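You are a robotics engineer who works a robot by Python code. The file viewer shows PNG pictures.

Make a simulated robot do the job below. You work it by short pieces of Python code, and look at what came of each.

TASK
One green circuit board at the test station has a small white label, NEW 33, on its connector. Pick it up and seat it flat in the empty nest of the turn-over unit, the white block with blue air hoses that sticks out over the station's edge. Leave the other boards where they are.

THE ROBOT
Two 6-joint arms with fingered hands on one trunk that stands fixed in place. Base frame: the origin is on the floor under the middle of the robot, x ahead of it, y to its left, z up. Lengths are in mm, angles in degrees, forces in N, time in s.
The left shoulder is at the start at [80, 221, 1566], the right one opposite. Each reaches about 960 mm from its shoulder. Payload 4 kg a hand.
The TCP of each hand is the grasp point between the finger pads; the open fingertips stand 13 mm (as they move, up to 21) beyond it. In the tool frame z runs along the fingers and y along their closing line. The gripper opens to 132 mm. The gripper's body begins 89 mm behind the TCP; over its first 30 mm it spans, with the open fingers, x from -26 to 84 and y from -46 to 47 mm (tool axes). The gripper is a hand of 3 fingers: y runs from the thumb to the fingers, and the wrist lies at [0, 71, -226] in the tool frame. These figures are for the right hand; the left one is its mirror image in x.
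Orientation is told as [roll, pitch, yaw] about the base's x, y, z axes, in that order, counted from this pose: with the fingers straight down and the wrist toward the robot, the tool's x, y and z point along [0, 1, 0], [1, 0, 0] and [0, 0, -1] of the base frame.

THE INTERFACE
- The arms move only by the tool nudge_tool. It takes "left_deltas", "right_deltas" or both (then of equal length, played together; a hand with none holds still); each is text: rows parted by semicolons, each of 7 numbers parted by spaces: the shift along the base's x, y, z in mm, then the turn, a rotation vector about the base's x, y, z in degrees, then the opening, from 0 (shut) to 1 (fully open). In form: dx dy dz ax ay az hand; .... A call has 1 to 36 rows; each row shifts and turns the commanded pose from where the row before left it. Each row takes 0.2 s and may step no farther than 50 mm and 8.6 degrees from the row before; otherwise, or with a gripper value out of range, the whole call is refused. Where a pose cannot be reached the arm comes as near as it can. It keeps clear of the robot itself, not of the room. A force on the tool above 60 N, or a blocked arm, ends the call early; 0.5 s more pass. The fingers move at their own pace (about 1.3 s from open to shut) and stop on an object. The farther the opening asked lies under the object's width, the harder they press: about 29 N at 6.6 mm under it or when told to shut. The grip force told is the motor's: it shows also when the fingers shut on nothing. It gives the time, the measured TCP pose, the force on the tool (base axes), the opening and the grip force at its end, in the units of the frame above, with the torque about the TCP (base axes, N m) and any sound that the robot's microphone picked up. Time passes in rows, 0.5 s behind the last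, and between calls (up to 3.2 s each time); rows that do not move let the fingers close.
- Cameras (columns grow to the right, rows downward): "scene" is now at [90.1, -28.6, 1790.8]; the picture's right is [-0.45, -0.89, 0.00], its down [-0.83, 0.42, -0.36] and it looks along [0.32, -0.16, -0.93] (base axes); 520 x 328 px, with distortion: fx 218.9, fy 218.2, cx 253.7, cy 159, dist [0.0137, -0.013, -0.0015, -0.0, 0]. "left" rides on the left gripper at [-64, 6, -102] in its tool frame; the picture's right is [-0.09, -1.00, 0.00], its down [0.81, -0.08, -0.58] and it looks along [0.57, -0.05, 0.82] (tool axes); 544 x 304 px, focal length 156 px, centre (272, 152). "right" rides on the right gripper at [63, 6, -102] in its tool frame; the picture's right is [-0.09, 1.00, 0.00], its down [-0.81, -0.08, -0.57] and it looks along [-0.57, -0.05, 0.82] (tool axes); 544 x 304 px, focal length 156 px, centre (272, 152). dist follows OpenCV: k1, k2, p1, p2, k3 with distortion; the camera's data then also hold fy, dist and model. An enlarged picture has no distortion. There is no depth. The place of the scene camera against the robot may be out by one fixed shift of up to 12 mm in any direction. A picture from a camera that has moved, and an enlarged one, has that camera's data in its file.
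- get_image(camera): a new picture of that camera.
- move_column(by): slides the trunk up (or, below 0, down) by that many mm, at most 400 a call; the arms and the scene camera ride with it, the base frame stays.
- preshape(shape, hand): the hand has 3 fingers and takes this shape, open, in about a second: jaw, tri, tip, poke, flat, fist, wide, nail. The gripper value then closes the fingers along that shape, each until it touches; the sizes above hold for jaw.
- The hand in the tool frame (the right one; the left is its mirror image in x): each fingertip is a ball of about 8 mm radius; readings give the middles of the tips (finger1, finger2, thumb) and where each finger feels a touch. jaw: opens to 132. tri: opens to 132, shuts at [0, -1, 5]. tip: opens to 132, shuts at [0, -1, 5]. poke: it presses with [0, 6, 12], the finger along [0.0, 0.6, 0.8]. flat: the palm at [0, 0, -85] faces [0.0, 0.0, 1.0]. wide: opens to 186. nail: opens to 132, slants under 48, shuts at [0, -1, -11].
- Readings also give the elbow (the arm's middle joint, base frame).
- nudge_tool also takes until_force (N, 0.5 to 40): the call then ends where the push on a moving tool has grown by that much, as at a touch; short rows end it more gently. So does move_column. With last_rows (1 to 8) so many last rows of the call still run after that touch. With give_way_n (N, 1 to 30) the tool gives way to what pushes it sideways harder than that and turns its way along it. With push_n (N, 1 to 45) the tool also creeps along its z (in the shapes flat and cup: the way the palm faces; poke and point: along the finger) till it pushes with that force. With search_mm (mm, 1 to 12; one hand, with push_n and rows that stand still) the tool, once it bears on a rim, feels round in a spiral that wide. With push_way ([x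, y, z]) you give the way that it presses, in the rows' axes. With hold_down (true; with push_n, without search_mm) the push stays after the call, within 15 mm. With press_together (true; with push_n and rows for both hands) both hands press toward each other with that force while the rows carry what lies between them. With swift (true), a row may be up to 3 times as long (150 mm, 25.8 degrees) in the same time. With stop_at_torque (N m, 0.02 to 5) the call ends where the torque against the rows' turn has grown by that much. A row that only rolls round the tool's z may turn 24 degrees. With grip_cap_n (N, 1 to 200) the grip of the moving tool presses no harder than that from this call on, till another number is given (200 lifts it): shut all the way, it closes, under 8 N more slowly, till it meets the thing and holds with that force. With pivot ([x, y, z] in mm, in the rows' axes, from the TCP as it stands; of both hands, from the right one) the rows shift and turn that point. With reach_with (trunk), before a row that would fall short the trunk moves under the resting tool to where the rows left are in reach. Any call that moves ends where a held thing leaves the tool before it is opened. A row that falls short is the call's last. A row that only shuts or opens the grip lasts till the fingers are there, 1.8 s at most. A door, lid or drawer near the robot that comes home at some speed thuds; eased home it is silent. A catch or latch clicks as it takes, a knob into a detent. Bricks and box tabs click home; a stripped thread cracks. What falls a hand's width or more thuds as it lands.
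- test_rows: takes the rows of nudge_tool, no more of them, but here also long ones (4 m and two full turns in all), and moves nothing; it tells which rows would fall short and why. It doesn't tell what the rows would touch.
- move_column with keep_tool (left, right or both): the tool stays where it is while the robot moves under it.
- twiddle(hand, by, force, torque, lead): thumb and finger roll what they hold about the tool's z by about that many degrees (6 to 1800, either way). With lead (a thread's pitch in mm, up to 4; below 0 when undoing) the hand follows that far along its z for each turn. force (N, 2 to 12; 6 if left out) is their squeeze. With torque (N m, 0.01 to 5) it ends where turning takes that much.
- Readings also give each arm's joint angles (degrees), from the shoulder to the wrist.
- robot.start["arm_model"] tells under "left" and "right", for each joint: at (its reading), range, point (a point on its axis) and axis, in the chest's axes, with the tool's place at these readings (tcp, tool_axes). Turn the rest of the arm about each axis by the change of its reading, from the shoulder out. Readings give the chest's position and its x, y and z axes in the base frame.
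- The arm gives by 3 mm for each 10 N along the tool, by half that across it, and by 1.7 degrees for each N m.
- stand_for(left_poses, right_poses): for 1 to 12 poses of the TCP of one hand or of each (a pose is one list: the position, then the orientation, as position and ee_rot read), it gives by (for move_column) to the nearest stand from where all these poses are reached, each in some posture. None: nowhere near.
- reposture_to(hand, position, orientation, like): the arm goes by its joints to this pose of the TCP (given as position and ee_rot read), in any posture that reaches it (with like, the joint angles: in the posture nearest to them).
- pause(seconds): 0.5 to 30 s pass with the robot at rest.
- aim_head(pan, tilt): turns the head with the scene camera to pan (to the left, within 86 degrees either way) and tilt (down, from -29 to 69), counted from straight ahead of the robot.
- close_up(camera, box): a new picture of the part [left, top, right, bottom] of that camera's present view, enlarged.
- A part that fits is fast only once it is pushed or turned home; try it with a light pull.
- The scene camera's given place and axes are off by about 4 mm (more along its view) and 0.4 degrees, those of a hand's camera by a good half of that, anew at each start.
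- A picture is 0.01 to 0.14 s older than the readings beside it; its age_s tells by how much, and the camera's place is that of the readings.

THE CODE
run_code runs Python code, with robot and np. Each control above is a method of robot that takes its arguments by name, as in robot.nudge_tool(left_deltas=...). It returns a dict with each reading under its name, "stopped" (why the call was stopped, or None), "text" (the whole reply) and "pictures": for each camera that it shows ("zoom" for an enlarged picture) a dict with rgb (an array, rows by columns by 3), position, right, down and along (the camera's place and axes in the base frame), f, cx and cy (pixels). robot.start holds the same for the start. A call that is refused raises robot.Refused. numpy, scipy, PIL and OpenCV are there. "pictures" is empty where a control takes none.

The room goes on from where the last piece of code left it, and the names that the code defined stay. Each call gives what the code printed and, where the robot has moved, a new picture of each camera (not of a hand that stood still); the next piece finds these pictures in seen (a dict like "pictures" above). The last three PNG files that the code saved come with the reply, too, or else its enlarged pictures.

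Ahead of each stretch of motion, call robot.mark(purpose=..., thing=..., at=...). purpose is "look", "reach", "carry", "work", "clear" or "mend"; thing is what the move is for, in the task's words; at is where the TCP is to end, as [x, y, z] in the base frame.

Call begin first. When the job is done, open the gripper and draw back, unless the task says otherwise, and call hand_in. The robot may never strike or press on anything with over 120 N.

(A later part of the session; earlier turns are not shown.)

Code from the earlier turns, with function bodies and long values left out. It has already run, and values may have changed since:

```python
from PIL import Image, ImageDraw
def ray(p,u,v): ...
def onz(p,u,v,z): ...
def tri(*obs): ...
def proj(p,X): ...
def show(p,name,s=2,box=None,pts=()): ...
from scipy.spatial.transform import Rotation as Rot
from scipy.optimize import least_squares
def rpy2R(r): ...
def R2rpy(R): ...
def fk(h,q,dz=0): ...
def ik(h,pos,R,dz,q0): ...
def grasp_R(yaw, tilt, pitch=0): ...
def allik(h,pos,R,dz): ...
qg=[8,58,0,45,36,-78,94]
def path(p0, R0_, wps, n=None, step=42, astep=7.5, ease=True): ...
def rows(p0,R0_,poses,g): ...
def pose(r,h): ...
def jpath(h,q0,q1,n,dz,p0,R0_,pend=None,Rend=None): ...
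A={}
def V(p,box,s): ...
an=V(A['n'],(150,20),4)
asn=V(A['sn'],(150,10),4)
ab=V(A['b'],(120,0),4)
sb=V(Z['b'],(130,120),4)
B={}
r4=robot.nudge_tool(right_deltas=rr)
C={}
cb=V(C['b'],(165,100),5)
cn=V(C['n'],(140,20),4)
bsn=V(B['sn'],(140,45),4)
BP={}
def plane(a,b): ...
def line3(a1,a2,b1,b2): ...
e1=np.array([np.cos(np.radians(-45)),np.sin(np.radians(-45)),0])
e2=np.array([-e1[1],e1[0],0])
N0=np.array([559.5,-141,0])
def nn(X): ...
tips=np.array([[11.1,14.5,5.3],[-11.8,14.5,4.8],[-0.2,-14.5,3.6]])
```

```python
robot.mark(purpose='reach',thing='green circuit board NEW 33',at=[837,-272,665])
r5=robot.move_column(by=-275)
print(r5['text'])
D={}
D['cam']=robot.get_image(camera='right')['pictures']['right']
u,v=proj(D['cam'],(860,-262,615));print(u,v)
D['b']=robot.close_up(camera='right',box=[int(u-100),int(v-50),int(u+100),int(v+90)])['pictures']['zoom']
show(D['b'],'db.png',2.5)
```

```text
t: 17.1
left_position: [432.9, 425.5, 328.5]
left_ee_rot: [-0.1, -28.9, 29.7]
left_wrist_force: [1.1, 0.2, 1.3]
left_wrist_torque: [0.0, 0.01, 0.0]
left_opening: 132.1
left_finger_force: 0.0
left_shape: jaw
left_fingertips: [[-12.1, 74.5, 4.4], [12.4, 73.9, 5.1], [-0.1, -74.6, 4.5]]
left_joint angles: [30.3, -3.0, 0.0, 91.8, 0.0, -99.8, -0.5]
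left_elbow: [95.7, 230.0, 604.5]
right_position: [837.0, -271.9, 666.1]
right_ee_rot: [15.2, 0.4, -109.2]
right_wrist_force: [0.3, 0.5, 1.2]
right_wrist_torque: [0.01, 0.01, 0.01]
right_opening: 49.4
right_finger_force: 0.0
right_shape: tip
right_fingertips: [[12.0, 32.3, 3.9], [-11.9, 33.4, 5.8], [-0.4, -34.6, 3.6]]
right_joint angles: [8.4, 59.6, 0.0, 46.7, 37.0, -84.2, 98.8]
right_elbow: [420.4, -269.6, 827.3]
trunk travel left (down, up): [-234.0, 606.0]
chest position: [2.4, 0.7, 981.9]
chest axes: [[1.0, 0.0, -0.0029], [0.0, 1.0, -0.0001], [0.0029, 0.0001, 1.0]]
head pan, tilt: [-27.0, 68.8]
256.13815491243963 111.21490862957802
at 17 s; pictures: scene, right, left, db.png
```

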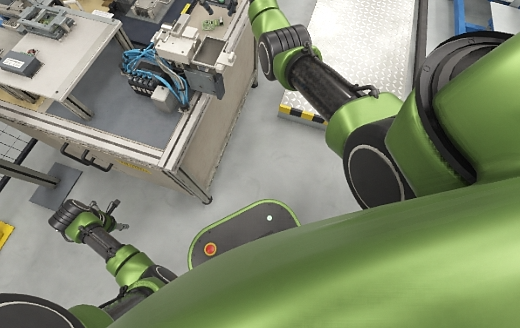

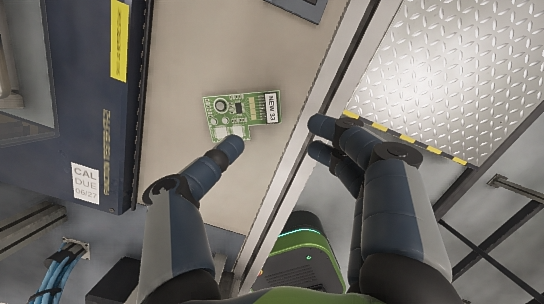

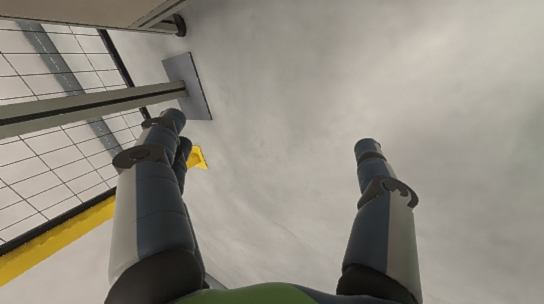

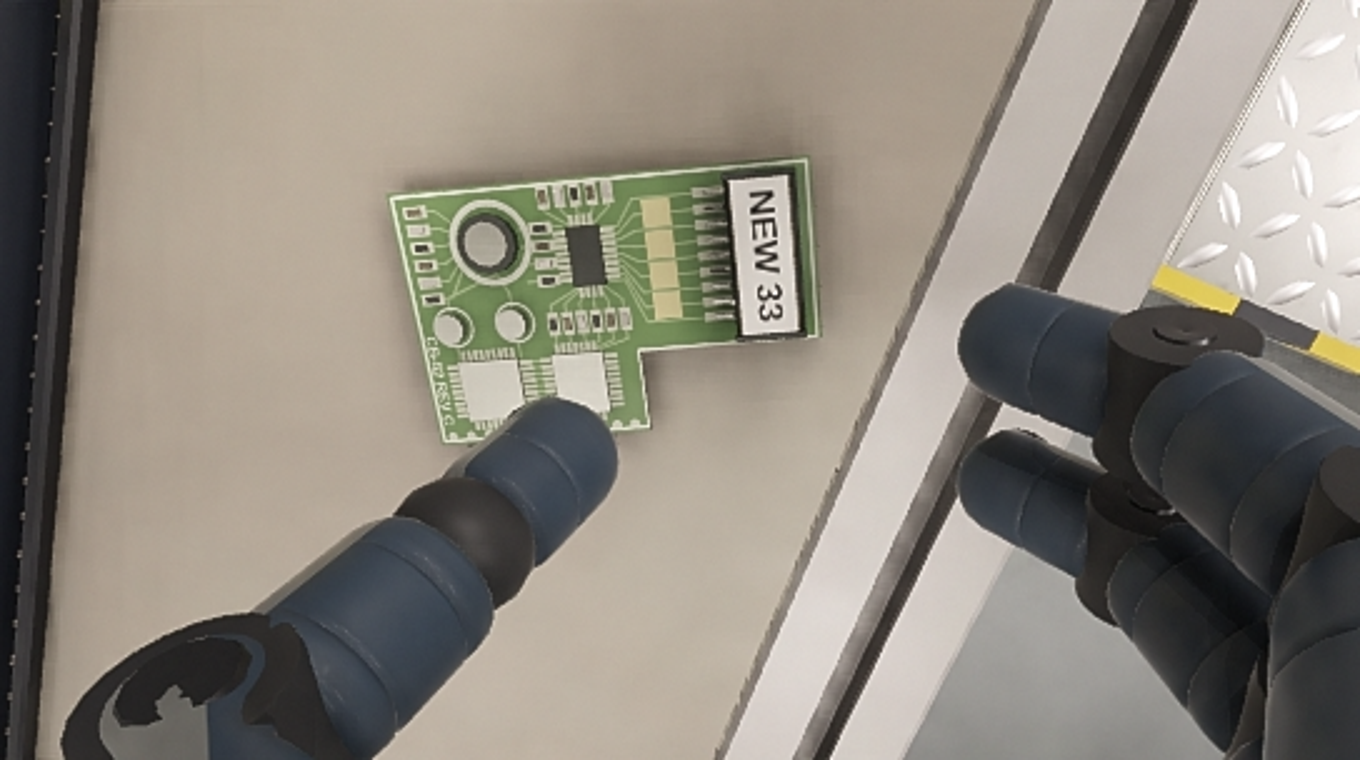

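```python
D['b2']=robot.close_up(camera='right',box=[195,82,295,145])['pictures']['zoom']
p,R=pose(r5,'right')
im=Image.fromarray(D['b']['rgb']).resize((544*3,304*3),Image.BICUBIC);d=ImageDraw.Draw(im)
for t in r5['right_fingertips']:
    X=p+R@np.array(t)
    o=D['b']['position'];a=(X-o)/np.linalg.norm(X-o);b1=np.cross(a,[1,0,0]);b1/=np.linalg.norm(b1);b2=np.cross(a,b1)
    pts=[tuple(3*proj(D['b'],X+8*(np.cos(k)*b1+np.sin(k)*b2))) for k in np.linspace(0,6.3,40)]
    d.line(pts,fill='red')
for k,(X,_) in BP.items():
    x,y=3*proj(D['b'],X);d.ellipse([x-3,y-3,x+3,y+3],outline='red')
im.crop((400,130,1450,750)).save('ov.png')
show(D['b2'],'db2.png',2.5)
```

```text
at 17 s; pictures: ov.png, db2.png
```

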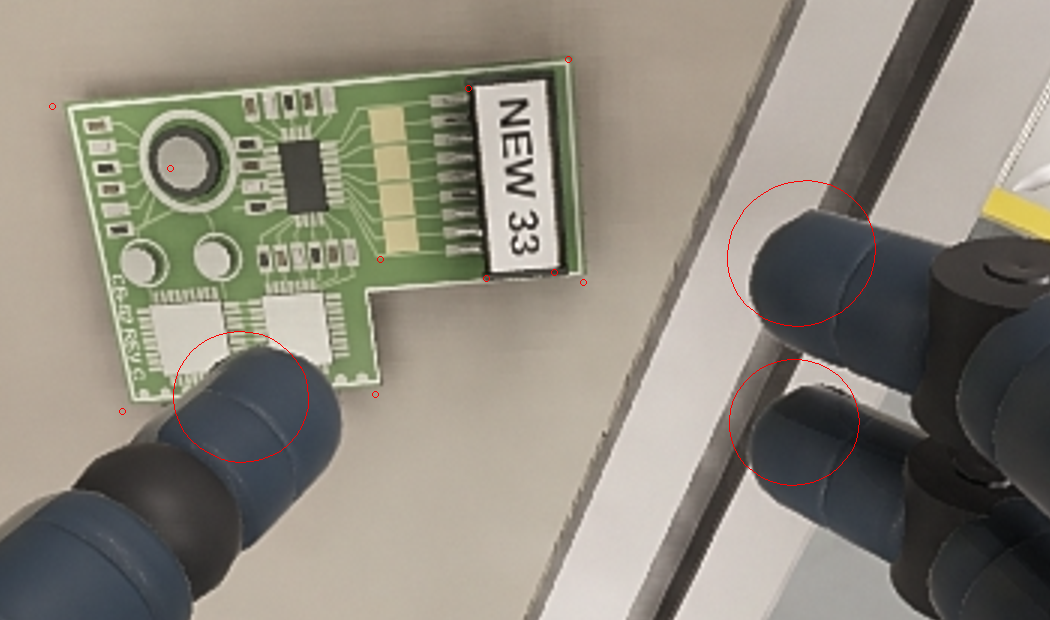

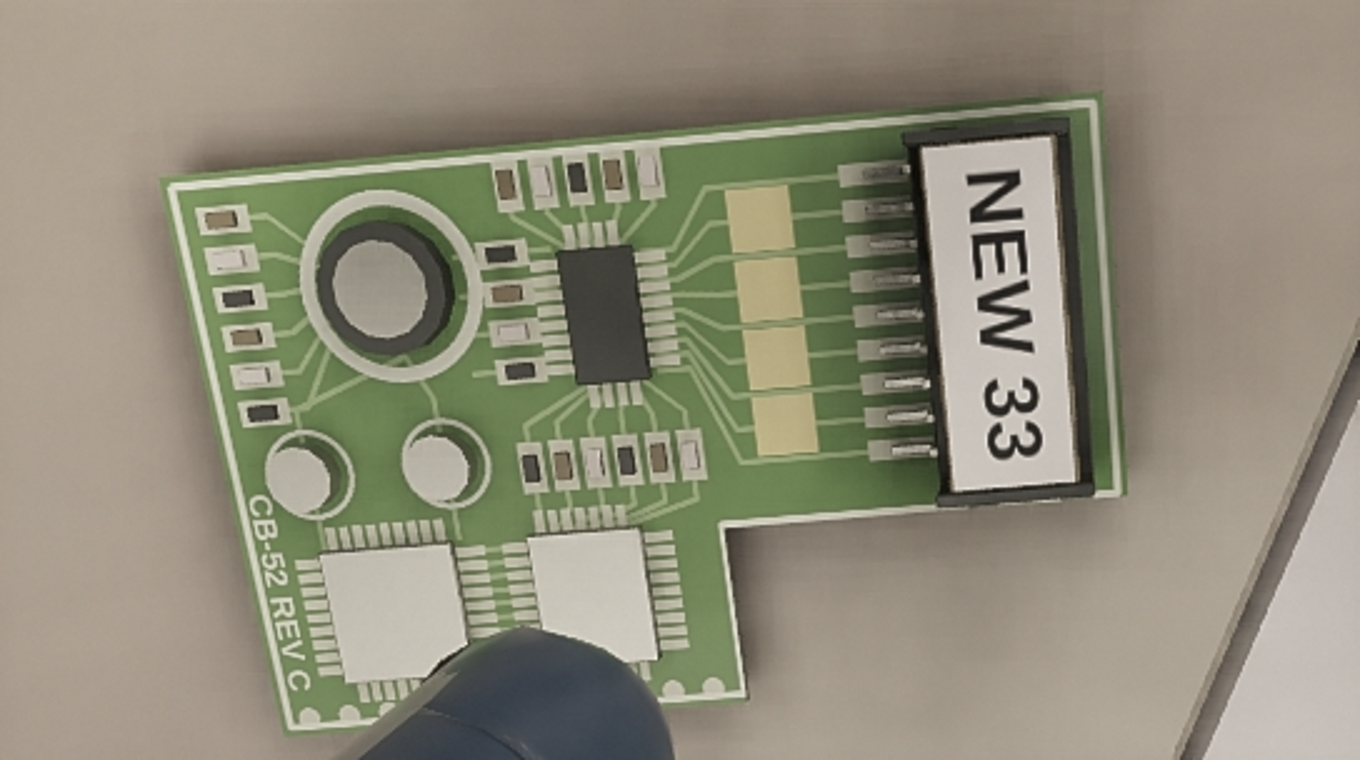

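```python
db=V(D['b2'],(0,0),2.5)
D['sn']=robot.close_up(camera='scene',box=[185,25,240,75])['pictures']['zoom']
show(D['sn'],'dsn.png',4,box=(130,40,400,290))
D['f']=robot.close_up(camera='right',box=[200,105,350,180])['pictures']['zoom']
show(D['f'],'df.png',2.5)
print(D['f']['f'])
```

```text
564.0
at 17 s; pictures: dsn.png, df.png
```

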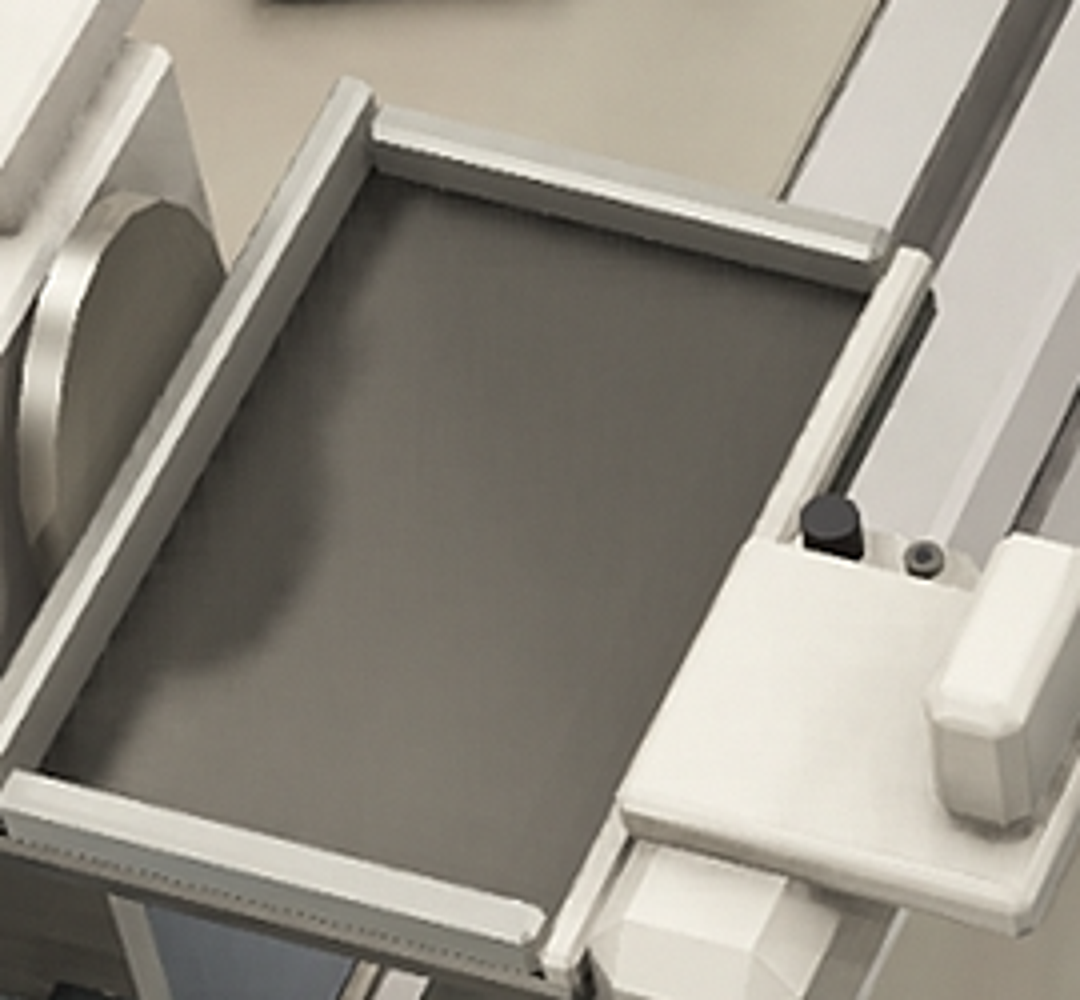

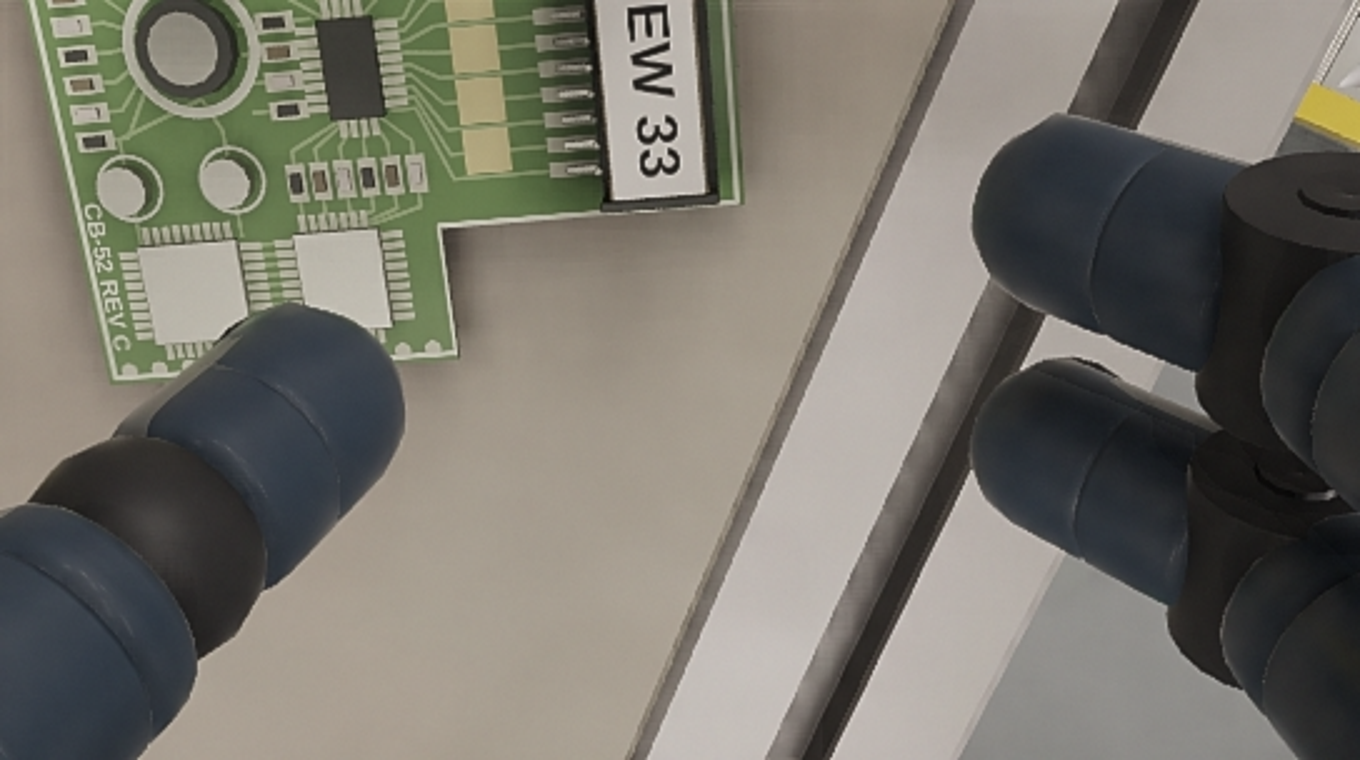

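```python
dsn=V(D['sn'],(130,40),4);df=V(D['f'],(0,0),2.5)
OBS=[] # (name, view, (p,u,v), sigma px)
def add(view,fn,sig,**kw):
    for k,xy in kw.items(): OBS.append((k,view,fn(*xy),sig))
add('hA',ab,1.0,TL=(78,133),BL=(208,785),BM=(660,730),BR=(1008,472),TR=(947,18),labBL=(820,396),labBR=(930,385),labTL=(763,18),cap=(283,230),pad=(653,435))
add('hC',cb,0.7,TL=(45,130),BL=(117,694),BM=(588,657),BR=(964,444),TR=(938,50),labBL=(797,425),labBR=(917,414),labTL=(775,99),labTR=(895,90),cap=(251,237),pad=(607,402))
add('hD',db,1.0,TL=(160,178),BL=(284,736),BM=(748,700),BR=(1128,495),TR=(1102,92),labBL=(951,491),labBR=(1077,483),labTL=(921,147),labTR=(1052,137),cap=(380,289),pad=(758,456))
add('sA',sb,1.0,TL=(107,200),BL=(139,552),BM=(508,515),BR=(796,368),TR=(772,127),labBL=(665,303),labBR=(750,296))
add('hA',an,1.0,FL=(213,47),FR=(793,224),NR=(543,948),NL=(20,810),screw=(820,646),peg=(735,637))
add('hC',cn,1.0,FL=(345,185),FR=(880,320),NR=(556,902),NL=(60,794),screw=(877,685),peg=(798,692))
add('sA',asn,1.0,FL=(325,92),FR=(708,212),NR=(489,770),NL=(100,643),screw=(724,479),peg=(661,463))
add('sB',bsn,1.0,FL=(345,65),FR=(775,200),NR=(519,803),NL=(73,655),screw=(789,477),peg=(718,452))
add('sD',dsn,1.0,FL=(353,82),FR=(917,254),NR=(562,962),screw=(925,556),peg=(830,515))
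TIPOBS=[('hD',df(*xy),p+R@np.array(t)) for xy,t in zip([(1070,212),(1055,445),(315,397)],[[11.7,32.8,4.8],[-11.8,32.9,5.2],[-.2,-34,3.6]])]
def bundle(OBS,TIPOBS,posesig=(.4,.1),verbose=True):
    names=sorted({o[0] for o in OBS});views=sorted({o[1] for o in OBS})
    X0=np.array([tri(*[o[2] for o in OBS if o[0]==k])[0] for k in names])
    def cam(x,view,pp):
        m=x[0:6] if view[0]=='h' else x[6:12]
        e=x[12+6*views.index(view):18+6*views.index(view)]
        Rc=np.array([pp['right'],pp['down'],pp['along']]).T
        Rn=Rot.from_rotvec(np.radians(e[3:])).as_matrix()@Rc@Rot.from_rotvec(np.radians(m[3:])).as_matrix()
        return dict(pp,position=pp['position']+Rc@m[:3]+e[:3],right=Rn[:,0],down=Rn[:,1],along=Rn[:,2])
    k0=12+6*len(views)
    def f(x):
        X=x[k0:].reshape(-1,3);r=[]
        for k,view,(pp,u,v),s in OBS: r+=list((proj(cam(x,view,pp),X[names.index(k)])-[u,v])/s)
        for view,(pp,u,v),T in TIPOBS: r+=list((proj(cam(x,view,pp),T)-[u,v])/4.)
        r+=list(x[:3]/2.5)+list(x[3:6]/.25)+list(x[6:9]/7)+list(x[9:12]/.4)
        E=x[12:k0].reshape(-1,6);r+=list((E[:,:3]/posesig[0]).ravel())+list((E[:,3:]/posesig[1]).ravel())
        return np.array(r)
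    s=least_squares(f,np.r_[np.zeros(k0),X0.ravel()])
    x=s.x;X=dict(zip(names,x[k0:].reshape(-1,3)))
    sd=np.sqrt(np.diag(np.linalg.inv(s.jac.T@s.jac)))
    if verbose:
        print('cost',2*s.cost,len(s.fun)-len(x),'hand',x[:6].round(2),sd[:6].round(2),'scene',x[6:12].round(2))
        for i,vw in enumerate(views): print(vw,x[12+6*i:18+6*i].round(2))
        for i,k in enumerate(names): print(k,X[k].round(1),sd[k0+3*i:k0+3*i+3].round(1))
    return X,(lambda view,pp:cam(x,view,pp)),x
X,camfix,xb=bundle(OBS,TIPOBS)
print(np.linalg.norm(X['TL']-X['TR']),np.linalg.norm(X['TL']-X['BL']),np.degrees(np.arctan2(*(X['TR']-X['TL'])[1::-1])))
```

```text
cost 25.475889508997707 91 hand [-2.86 -2.08 -1.51  0.05  0.1   0.04] [0.79 0.71 1.51 0.12 0.15 0.15] scene [-1.64 -7.86  3.6  -0.05  0.01 -0.29]
hA [-0.24  0.05  0.06  0.01  0.12 -0.01]
hC [ 0.07 -0.01 -0.2  -0.03 -0.08  0.  ]
hD [ 0.26 -0.    0.17  0.   -0.04  0.  ]
sA [ 0.02 -0.06  0.01 -0.04 -0.02 -0.  ]
sB [-0.02 -0.    0.02 -0.01 -0.   -0.01]
sD [ 0.03  0.06 -0.04  0.04  0.02  0.03]
BL [ 852.1 -195.5  607.3] [0.7 0.6 1.7]
BM [ 836.7 -238.9  607. ] [0.7 0.6 1.7]
BR [ 840.  -280.2  607.2] [0.7 0.5 1.7]
FL [ 616.2 -150.9  780.1] [0.9 0.9 1.7]
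FR [ 573.8 -194.   776.3] [0.9 0.9 1.7]
NL [548.5 -84.1 780.9] [1.1 1.1 1.7]
NR [ 506.1 -126.4  776.5] [1.1 1.1 1.7]
TL [ 901.  -212.8  607.2] [0.7 0.6 1.8]
TR [ 872.9 -291.9  607.6] [0.7 0.6 1.8]
cap [ 884.4 -227.   610.7] [0.7 0.6 1.8]
labBL [ 848.5 -266.9  618.4] [0.7 0.5 1.7]
labBR [ 844.7 -277.1  618.3] [0.7 0.5 1.7]
labTL [ 875.  -276.4  618. ] [0.7 0.6 1.9]
labTR [ 871.6 -286.6  588.8] [ 1.   0.6 62.7]
pad [ 857.3 -250.6  607.5] [0.7 0.6 1.8]
peg [ 536.7 -169.   784.9] [1.  1.  1.7]
screw [ 530.9 -176.1  782.2] [1.  1.  1.7]
83.9252999289554 51.84031354473169 -109.54936176017434
at 17 s; pictures: none, as the robot has not moved
```

```python
CC=(X['labBR']+X['labTL'])/2
RG=grasp_R(-109.5,14.5,-3)
mid=np.array([0,-0.4,4.3])
G=np.r_[CC[:2],617.6]-RG@mid;print(G,(RG@tips.T).T[:,2]+G[2])
robot.mark(purpose='reach',thing='green circuit board NEW 33',at=G.round(1).tolist())
r6=robot.move_column(by=-28)
p,R=pose(r6,'right');print(p)
PP=path(p,R,[(G+[0,0,13],RG)],n=5)
rr=rows(p,R,PP,np.linspace(.38,.21,6)[1:])
t=robot.test_rows(right_deltas=rr+'; 0 0 -16 0 0 0 0.21')['text'];print(t)
if t.startswith('every'):
    r7=robot.nudge_tool(right_deltas=rr);print(r7['text'])
    E={}
    E['f']=robot.close_up(camera='right',box=[190,85,340,180])['pictures']['zoom']
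    show(E['f'],'ef.png',2.5)
```

```text
[ 858.78081471 -276.57589578  621.77759713] [620.16736431 614.91707263 617.51226663]
[ 835.2 -271.2  639.6]
every row is in reach
right fingertips at the last pose, as now bent (base frame): [[861.0, -311.0, 617.0], [839.0, -304.0, 611.0], [873.0, -245.0, 612.0]]
t: 19.8
left_position: [432.1, 423.9, 300.1]
left_ee_rot: [-0.1, -28.9, 29.7]
left_wrist_force: [0.5, 0.8, -0.5]
left_wrist_torque: [-0.02, 0.0, -0.01]
left_opening: 132.1
left_finger_force: 0.1
left_shape: jaw
left_fingertips: [[-12.1, 74.5, 4.4], [12.4, 73.9, 5.1], [-0.1, -74.6, 4.5]]
left_joint angles: [30.2, -3.0, 0.0, 91.6, 0.0, -99.6, -0.4]
left_elbow: [96.1, 228.9, 581.5]
right_position: [861.2, -276.8, 633.2]
right_ee_rot: [14.5, -2.8, -110.1]
right_wrist_force: [0.2, -0.5, 0.0]
right_wrist_torque: [0.01, 0.01, 0.0]
right_opening: 27.2
right_finger_force: 0.2
right_shape: tip
right_fingertips: [[11.4, 20.6, 5.3], [-12.3, 21.1, 5.6], [-0.6, -23.5, 4.4]]
right_joint angles: [7.5, 71.0, 0.0, 23.2, 34.6, -74.9, 93.5]
right_elbow: [444.1, -271.3, 870.9]
right joints allow a turn about the tool's z of: [60.0, 0.0]
trunk travel left (down, up): [-206.0, 634.0]
chest position: [3.4, 0.0, 955.6]
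chest axes: [[1.0, 0.0, -0.003], [0.0, 1.0, -0.0001], [0.003, 0.0001, 1.0]]
head pan, tilt: [-27.0, 68.8]
at 20 s; pictures: scene, right, left, ef.png
```

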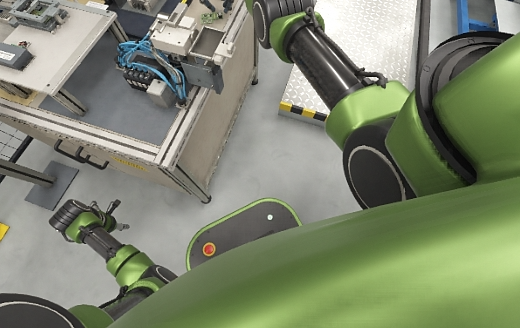

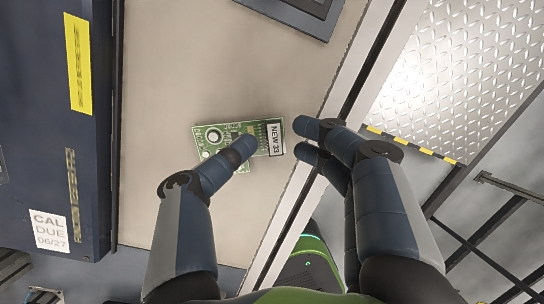

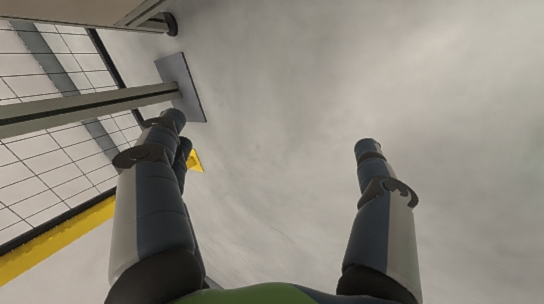

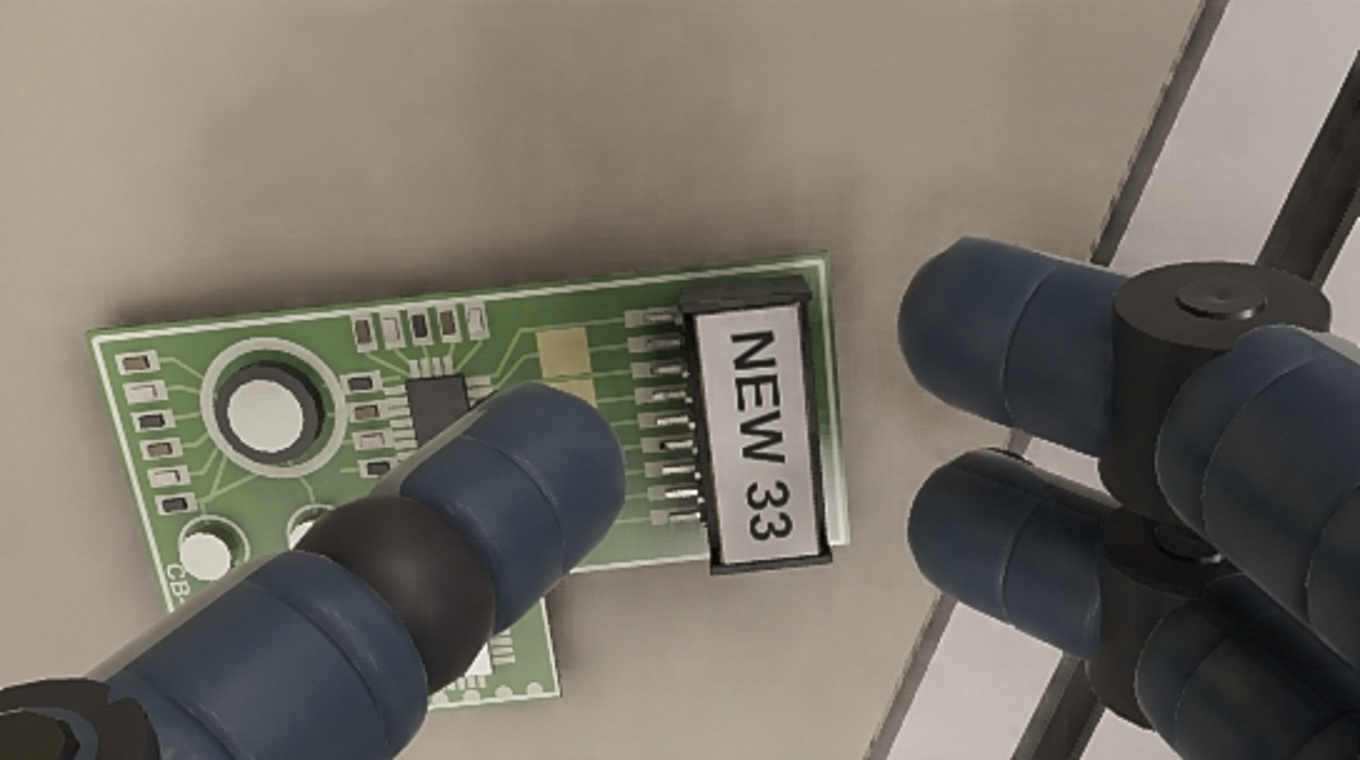

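```python
ef=V(E['f'],(0,0),2.5)
add('hE',ef,0.8,TL=(85,332),BM=(562,697),BR=(850,544),TR=(829,252),labBL=(722,564),labBR=(819,556),labTL=(693,314),labTR=(797,305),cap=(265,416))
p,R=pose(r7,'right')
TIPOBS+= [('hE',ef(*xy),p+R@np.array(t)) for xy,t in zip([(980,321),(982,524),(548,462)],[[11.6,21.2,5.2],[-12,21.2,5.3],[-.3,-22.8,4.2]])]
X,camfix,xb=bundle(OBS,TIPOBS)
CC=(X['labBR']+X['labTL']+X['labBL']+X['labTR'])/4
print(CC,'in tool',R.T@(CC-p))
bx=np.array([np.cos(np.radians(-19.5)),np.sin(np.radians(-19.5)),0]);by=np.array([bx[1],-bx[0],0])
for t in r7['right_fingertips']:
    w=p+R@np.array(t)-CC;print(round(w@bx,1),round(w@by,1),round(w[2],1))
```

```text
cost 32.158665781839645 115 hand [-3.43 -2.38 -1.76  0.03  0.09  0.03] [0.63 0.57 1.37 0.11 0.15 0.14] scene [-2.2  -9.05  3.95 -0.07  0.01 -0.3 ]
hA [-0.24  0.03  0.09 -0.    0.12 -0.01]
hC [ 0.01  0.   -0.25 -0.04 -0.06  0.01]
hD [ 0.09 -0.03  0.34  0.02 -0.02  0.02]
hE [ 0.24  0.04 -0.17  0.01 -0.04 -0.02]
sA [ 0.03 -0.06  0.01 -0.04 -0.01 -0.  ]
sB [-0.03 -0.    0.02 -0.01  0.   -0.01]
sD [ 0.03  0.06 -0.03  0.04  0.02  0.03]
BL [ 852.4 -195.2  607.9] [0.6 0.5 1.5]
BM [ 837.  -238.6  607.6] [0.6 0.4 1.5]
BR [ 840.3 -279.9  607.9] [0.6 0.4 1.5]
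FL [ 616.8 -150.7  780.6] [0.8 0.8 1.5]
FR [ 574.4 -193.7  776.8] [0.8 0.8 1.5]
NL [549.1 -83.9 781.4] [1.  1.  1.6]
NR [ 506.7 -126.3  777.1] [1.  1.1 1.6]
TL [ 901.2 -212.5  607.8] [0.6 0.5 1.5]
TR [ 873.2 -291.5  608. ] [0.6 0.4 1.6]
cap [ 884.6 -226.7  611.4] [0.6 0.5 1.6]
labBL [ 848.7 -266.5  619. ] [0.6 0.4 1.5]
labBR [ 845.  -276.7  619. ] [0.6 0.4 1.5]
labTL [ 875.3 -275.9  618.6] [0.5 0.4 1.6]
labTR [ 871.5 -286.1  618.8] [0.6 0.4 2. ]
pad [ 857.6 -250.2  608.1] [0.6 0.5 1.6]
peg [ 537.3 -168.8  785.4] [0.9 0.9 1.5]
screw [ 531.5 -175.9  782.7] [0.9 0.9 1.5]
[ 860.14137394 -276.3096674   618.8344619 ] in tool [-4.71699091 -0.79829924 13.59568002]
13.3 20.9 13.1
-9.6 21.5 6.9
1.9 -23.1 8.8
at 20 s; pictures: none, as the robot has not moved
```

```python
sh=-2.0*bx+0.5*by
rr='; '.join(['%.2f %.2f -3.5 0 0 0 0.21'%(sh[0]/2,sh[1]/2)]*2+['0 0 -1 0 0 0 0.21']*8)
robot.mark(purpose='reach',thing='green circuit board NEW 33',at=[859.3,-276.6,622])
r8=robot.nudge_tool(right_deltas=rr,until_force=2.5)
print(r8['text'])
F={}
F['f']=robot.close_up(camera='right',box=[190,85,340,180])['pictures']['zoom']
show(F['f'],'ff.png',2.5)
```

```text
t: 22.4
left_position: [432.1, 424.0, 300.1]
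left_ee_rot: [-0.1, -28.9, 29.7]
left_wrist_force: [1.1, 0.3, 0.3]
left_wrist_torque: [0.01, 0.0, 0.02]
left_opening: 132.1
left_finger_force: 0.0
left_shape: jaw
left_fingertips: [[-12.1, 74.5, 4.4], [12.4, 73.9, 5.1], [-0.1, -74.6, 4.5]]
left_joint angles: [30.2, -3.0, 0.0, 91.6, 0.0, -99.6, -0.4]
left_elbow: [96.1, 228.9, 581.5]
right_position: [858.7, -277.1, 622.1]
right_ee_rot: [14.5, -2.8, -110.0]
right_wrist_force: [0.4, 0.6, 1.8]
right_wrist_torque: [0.02, 0.01, 0.03]
right_opening: 26.7
right_finger_force: 0.0
right_shape: tip
right_fingertips: [[11.2, 22.0, 4.8], [-12.3, 21.1, 5.6], [-0.6, -23.5, 4.4]]
right_touch: [-, -, [-5.1, -25.7, 15.2]]
right_joint angles: [7.5, 70.3, 0.0, 22.7, 34.9, -73.8, 92.7]
right_elbow: [441.1, -269.6, 864.0]
right joints allow a turn about the tool's z of: [60.0, 0.0]
trunk travel left (down, up): [-209.0, 631.0]
chest position: [3.2, 0.0, 955.6]
chest axes: [[1.0, 0.0, -0.0028], [0.0, 1.0, -0.0001], [0.0028, 0.0001, 1.0]]
head pan, tilt: [-27.0, 68.8]
stopped in row 10 (right hand): the force on the tool changed by as much as was asked; the commanded pose now lies on the row's line, as far along as the tool got
at 22 s; pictures: scene, right, ff.png
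```

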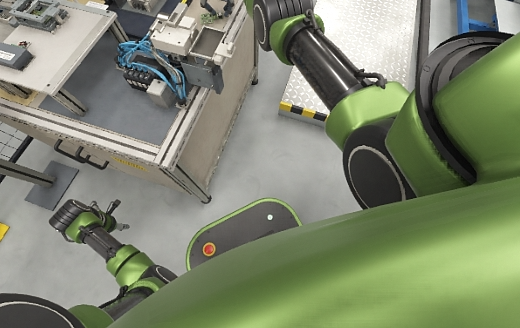

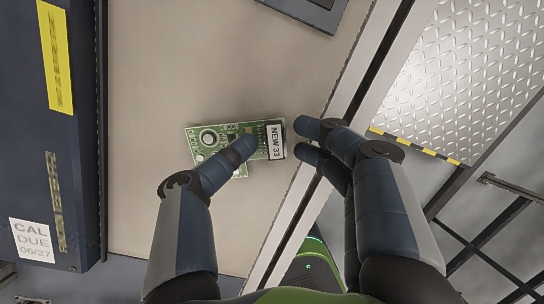

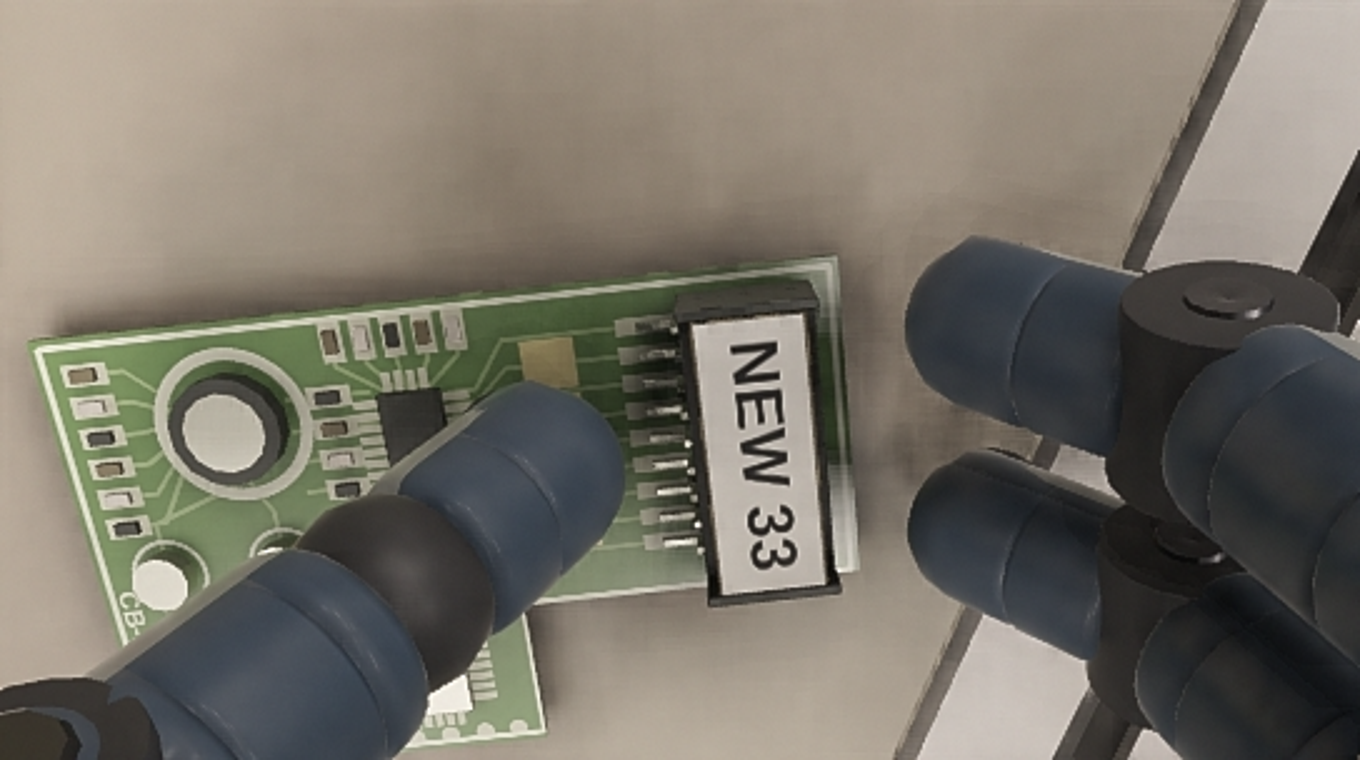

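```python
robot.mark(purpose='reach',thing='green circuit board NEW 33',at=[858.7,-277.1,623])
r9=robot.nudge_tool(right_deltas='0 0 0.9 0 0 0 0.21; 0 0 0 0 0 0 0; 0 0 0 0 0 0 0; 0 0 0 0 0 0 0',grip_cap_n=12)
print(r9['text'])
F['g']=robot.close_up(camera='right',box=[190,85,340,180])['pictures']['zoom']
show(F['g'],'fg.png',2.5)
```

```text
t: 24.2
left_position: [432.1, 423.9, 300.0]
left_ee_rot: [-0.1, -28.9, 29.7]
left_wrist_force: [-0.2, -0.9, -0.4]
left_mean force: [-0.32, -0.09, 0.06]
left_wrist_torque: [0.0, 0.03, -0.02]
left_opening: 132.1
left_finger_force: 0.1
left_shape: jaw
left_fingertips: [[-12.1, 74.5, 4.4], [12.4, 73.9, 5.1], [-0.1, -74.6, 4.5]]
left_joint angles: [30.2, -3.0, 0.0, 91.6, 0.0, -99.5, -0.4]
left_elbow: [96.1, 228.9, 581.5]
right_position: [857.7, -276.9, 622.0]
right_ee_rot: [14.7, -3.1, -110.1]
right_wrist_force: [0.3, -0.3, 1.3]
right_mean force: [0.36, -0.28, 1.36]
right_wrist_torque: [-0.01, -0.1, -0.04]
right_opening: 8.5
right_finger_force: 12.0
right_shape: tip
right_fingertips: [[11.1, 10.0, 4.2], [-12.1, 13.3, 5.4], [-0.2, -10.5, 2.7]]
right_touch: [[11.3, 9.2, 12.2], [-10.4, 9.0, 4.8], [-0.9, -6.1, 6.1]]
right_joint angles: [7.5, 70.0, 0.0, 23.4, 34.7, -74.1, 93.0]
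right_elbow: [441.9, -268.1, 867.7]
right joints allow a turn about the tool's z of: [60.0, 0.0]
trunk travel left (down, up): [-209.0, 631.0]
chest position: [3.1, 0.0, 955.6]
chest axes: [[1.0, -0.0001, -0.0027], [0.0001, 1.0, -0.0001], [0.0027, 0.0001, 1.0]]
head pan, tilt: [-27.0, 68.8]
at 24 s; pictures: scene, right, fg.png
```

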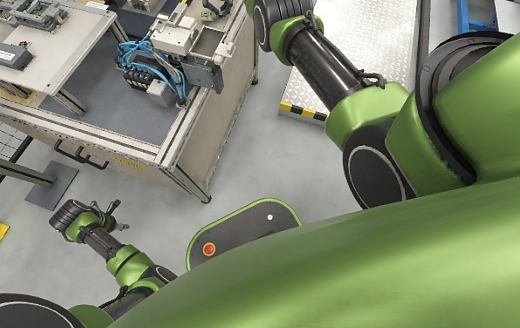

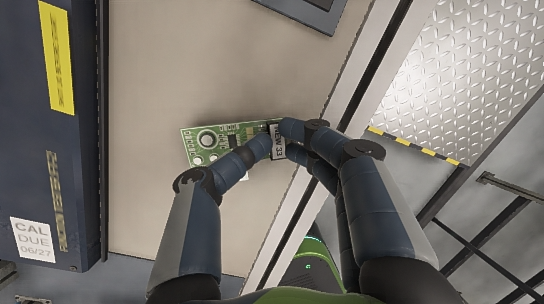

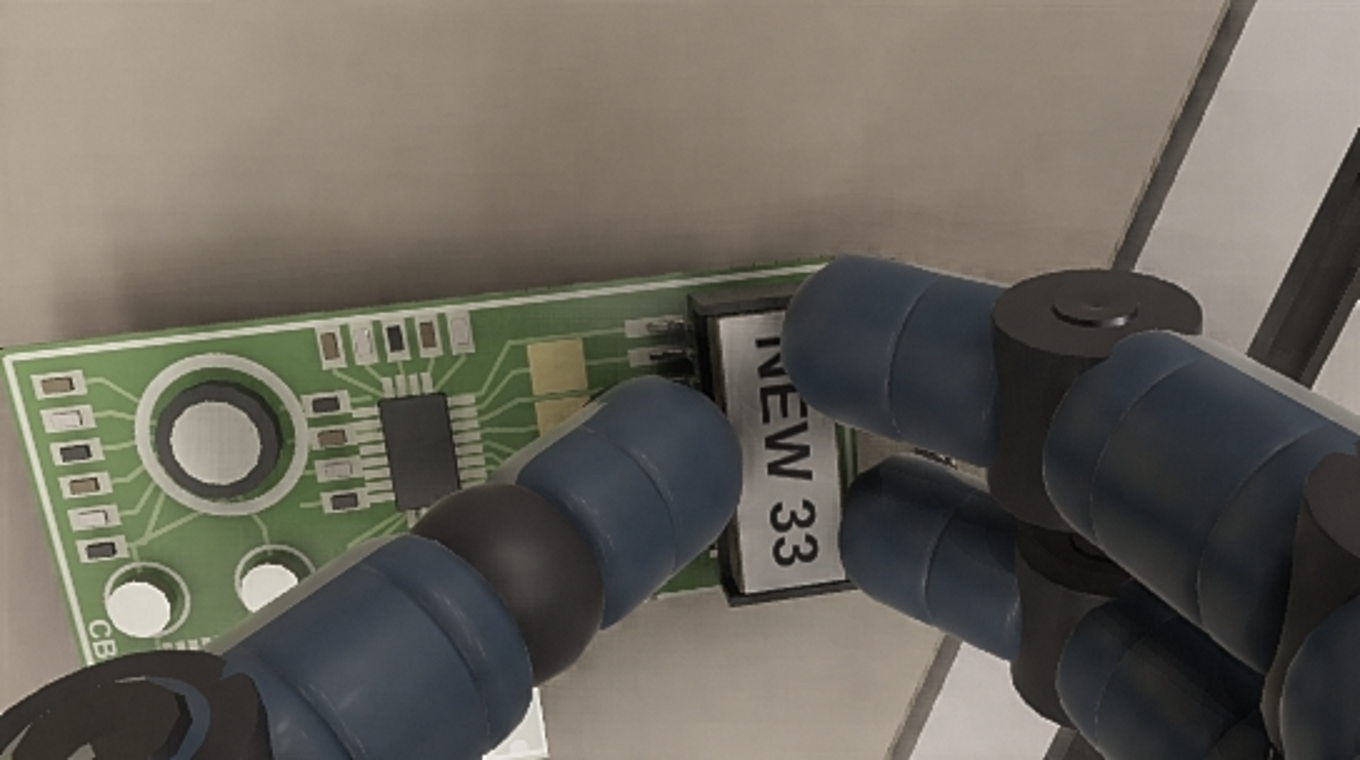

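```python
# board model: origin under connector centre on board top; axes bx (towards top edge), by (towards connector end), z up
O=np.r_[CC[:2],607.9]
RB0=np.array([bx,-by,[0,0,1]]).T  # right-handed: x=top edge, y=towards free end
ff=V(F['f'],(0,0),2.5)
cf=camfix('hE',F['f'])
def model_from(fn,cam,xy,z):
    _,u,v=fn(*xy);return RB0.T@(onz(cam,u,v,z)-O)
M={k:RB0.T@(X[k]-O) for k in ['TL','TR','BL','BM','BR','labBL','labBR','labTL','labTR','cap','pad']}
for k in ['TL','TR','BL','BM','BR','pad']: M[k][2]=0
cd=camfix('hD',D['b2'])
for k,xy,z in [('padTL',(725,189),608),('padTR',(788,185),608),('r1',(219,219),608.5),('r6',(262,412),608.5),('c2',(298,480),611.4),('c3',(436,467),611.4),('t1',(505,184),608.5),('t5',(650,174),608.5),('notch',(727,530),607.9)]:
    M[k]=model_from(db,cd,xy,z)
for k,v in M.items(): print(k,v.round(1))
def camh(pp):
    m=xb[:6];Rc=np.array([pp['right'],pp['down'],pp['along']]).T;Rn=Rc@Rot.from_rotvec(np.radians(m[3:])).as_matrix()
    return dict(pp,position=pp['position']+Rc@m[:3],right=Rn[:,0],down=Rn[:,1],along=Rn[:,2])
def pnp(fn,pts,O0,R0_):
    def f(x):
        R=Rot.from_rotvec(x[3:]).as_matrix()@R0_;r=[]
        for k,xy in pts.items():
            pp,u,v=fn(*xy);r+=list(proj(camh(pp),x[:3]+R@M[k])-[u,v])
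        return r
    s=least_squares(f,np.r_[O0,0,0,0]);R=Rot.from_rotvec(s.x[3:]).as_matrix()@R0_
    print('rms',np.sqrt(np.mean(s.fun**2)).round(2),'O',s.x[:3].round(1),'nose up',np.degrees(np.arcsin(R[2,1])).round(1),'top edge up',np.degrees(np.arcsin(R[2,0])).round(1),'yaw',np.degrees(np.arctan2(-R[1,1],-R[0,1])).round(1))
    return s.x[:3],R
pnp(ff,dict(TL=(27,341),TR=(837,256),BR=(859,570),BM=(547,733),cap=(223,432),labBL=(722,594),labBR=(827,587),labTL=(692,323),r1=(83,375),r6=(127,528),c2=(160,584),padTL=(519,341),t1=(331,342)),O,RB0)
fg=V(F['g'],(0,0),2.5)
Ob,Rb=pnp(fg,dict(TL=(-4,349),BM=(548,755),cap=(216,441),labBL=(745,593),labTL=(720,318),r1=(57,385),r6=(101,550),c2=(139,608),padTL=(527,344),padTR=(582,339),t1=(331,348),t5=(459,331)),O,RB0)
p,R=pose(r9,'right')
for t in r9['right_fingertips']: print((Rb.T@(p+R@np.array(t)-Ob)).round(1))
```

```text
TL [17.4 73.9  0. ]
TR [ 17.4 -10.    0. ]
BL [-34.4  73.9   0. ]
BM [-34.4  27.8   0. ]
BR [-17.5 -10.    0. ]
labBL [-14.    5.4  11.1]
labBR [-14.2  -5.5  11.1]
labTL [14.2  5.4 10.7]
labTR [14.  -5.4 10.9]
cap [ 6.5 55.   3.5]
pad [-11.1  23.8   0. ]
padTL [12.3 23.7  0.1]
padTR [12.1 18.1  0.1]
r1 [13.5 69.1  0.6]
r6 [-3.4 68.9  0.6]
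c2 [-9.4 65.7  3.5]
c3 [-9.3 52.8  3.5]
t1 [14.3 43.   0.6]
t5 [14.  30.   0.6]
notch [-17.7  27.6   0. ]
rms 0.32 O [ 861.  -277.4  608.7] nose up 0.1 top edge up 0.4 yaw -109.6
rms 0.56 O [ 860.  -278.4  607.5] nose up 8.2 top edge up -2.4 yaw -110.6
[ 8.5 -7.3 15.4]
[-13.3 -12.1   8.2]
[-2.7 12.5  9.5]
at 24 s; pictures: none, as the robot has not moved
```

```python
robot.mark(purpose='carry',thing='green circuit board NEW 33',at=[857,-277,634])
r10=robot.nudge_tool(right_deltas='0 0 2 0 0 0 0; 0 0 4 0 0 0 0; 0 0 4 0 0 0 0; 0 0 2 0 0 0 0')
print(r10['text'])
F['h']=robot.close_up(camera='right',box=[170,85,330,185])['pictures']['zoom']
show(F['h'],'fh.png',2.5)
```

```text
t: 25.4
left_position: [432.1, 423.9, 300.0]
left_ee_rot: [-0.1, -28.9, 29.7]
left_wrist_force: [1.2, -0.2, 0.2]
left_wrist_torque: [0.0, 0.01, 0.05]
left_opening: 132.1
left_finger_force: 0.1
left_shape: jaw
left_fingertips: [[-12.1, 74.5, 4.4], [12.4, 73.9, 5.1], [-0.1, -74.6, 4.5]]
left_joint angles: [30.2, -3.0, 0.0, 91.6, 0.0, -99.6, -0.4]
left_elbow: [96.1, 228.9, 581.5]
right_position: [859.0, -277.2, 633.6]
right_ee_rot: [14.4, -3.0, -110.1]
right_wrist_force: [0.1, 0.6, -0.1]
right_wrist_torque: [0.01, 0.0, 0.02]
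right_opening: 8.5
right_finger_force: 12.3
right_shape: tip
right_fingertips: [[11.4, 10.3, 5.0], [-12.1, 13.3, 5.4], [-0.2, -10.5, 2.7]]
right_touch: [[11.0, 8.4, 12.4], [-11.3, 9.1, 4.9], [-1.2, -6.0, 6.1]]
right_joint angles: [7.5, 69.6, 0.0, 26.2, 34.4, -76.2, 94.4]
right_elbow: [443.5, -267.5, 861.0]
right joints allow a turn about the tool's z of: [60.0, 0.0]
trunk travel left (down, up): [-209.0, 631.0]
chest position: [3.4, 0.0, 955.6]
chest axes: [[1.0, 0.0, -0.003], [0.0, 1.0, -0.0001], [0.003, 0.0001, 1.0]]
head pan, tilt: [-27.0, 68.8]
at 25 s; pictures: scene, right, fh.png
```

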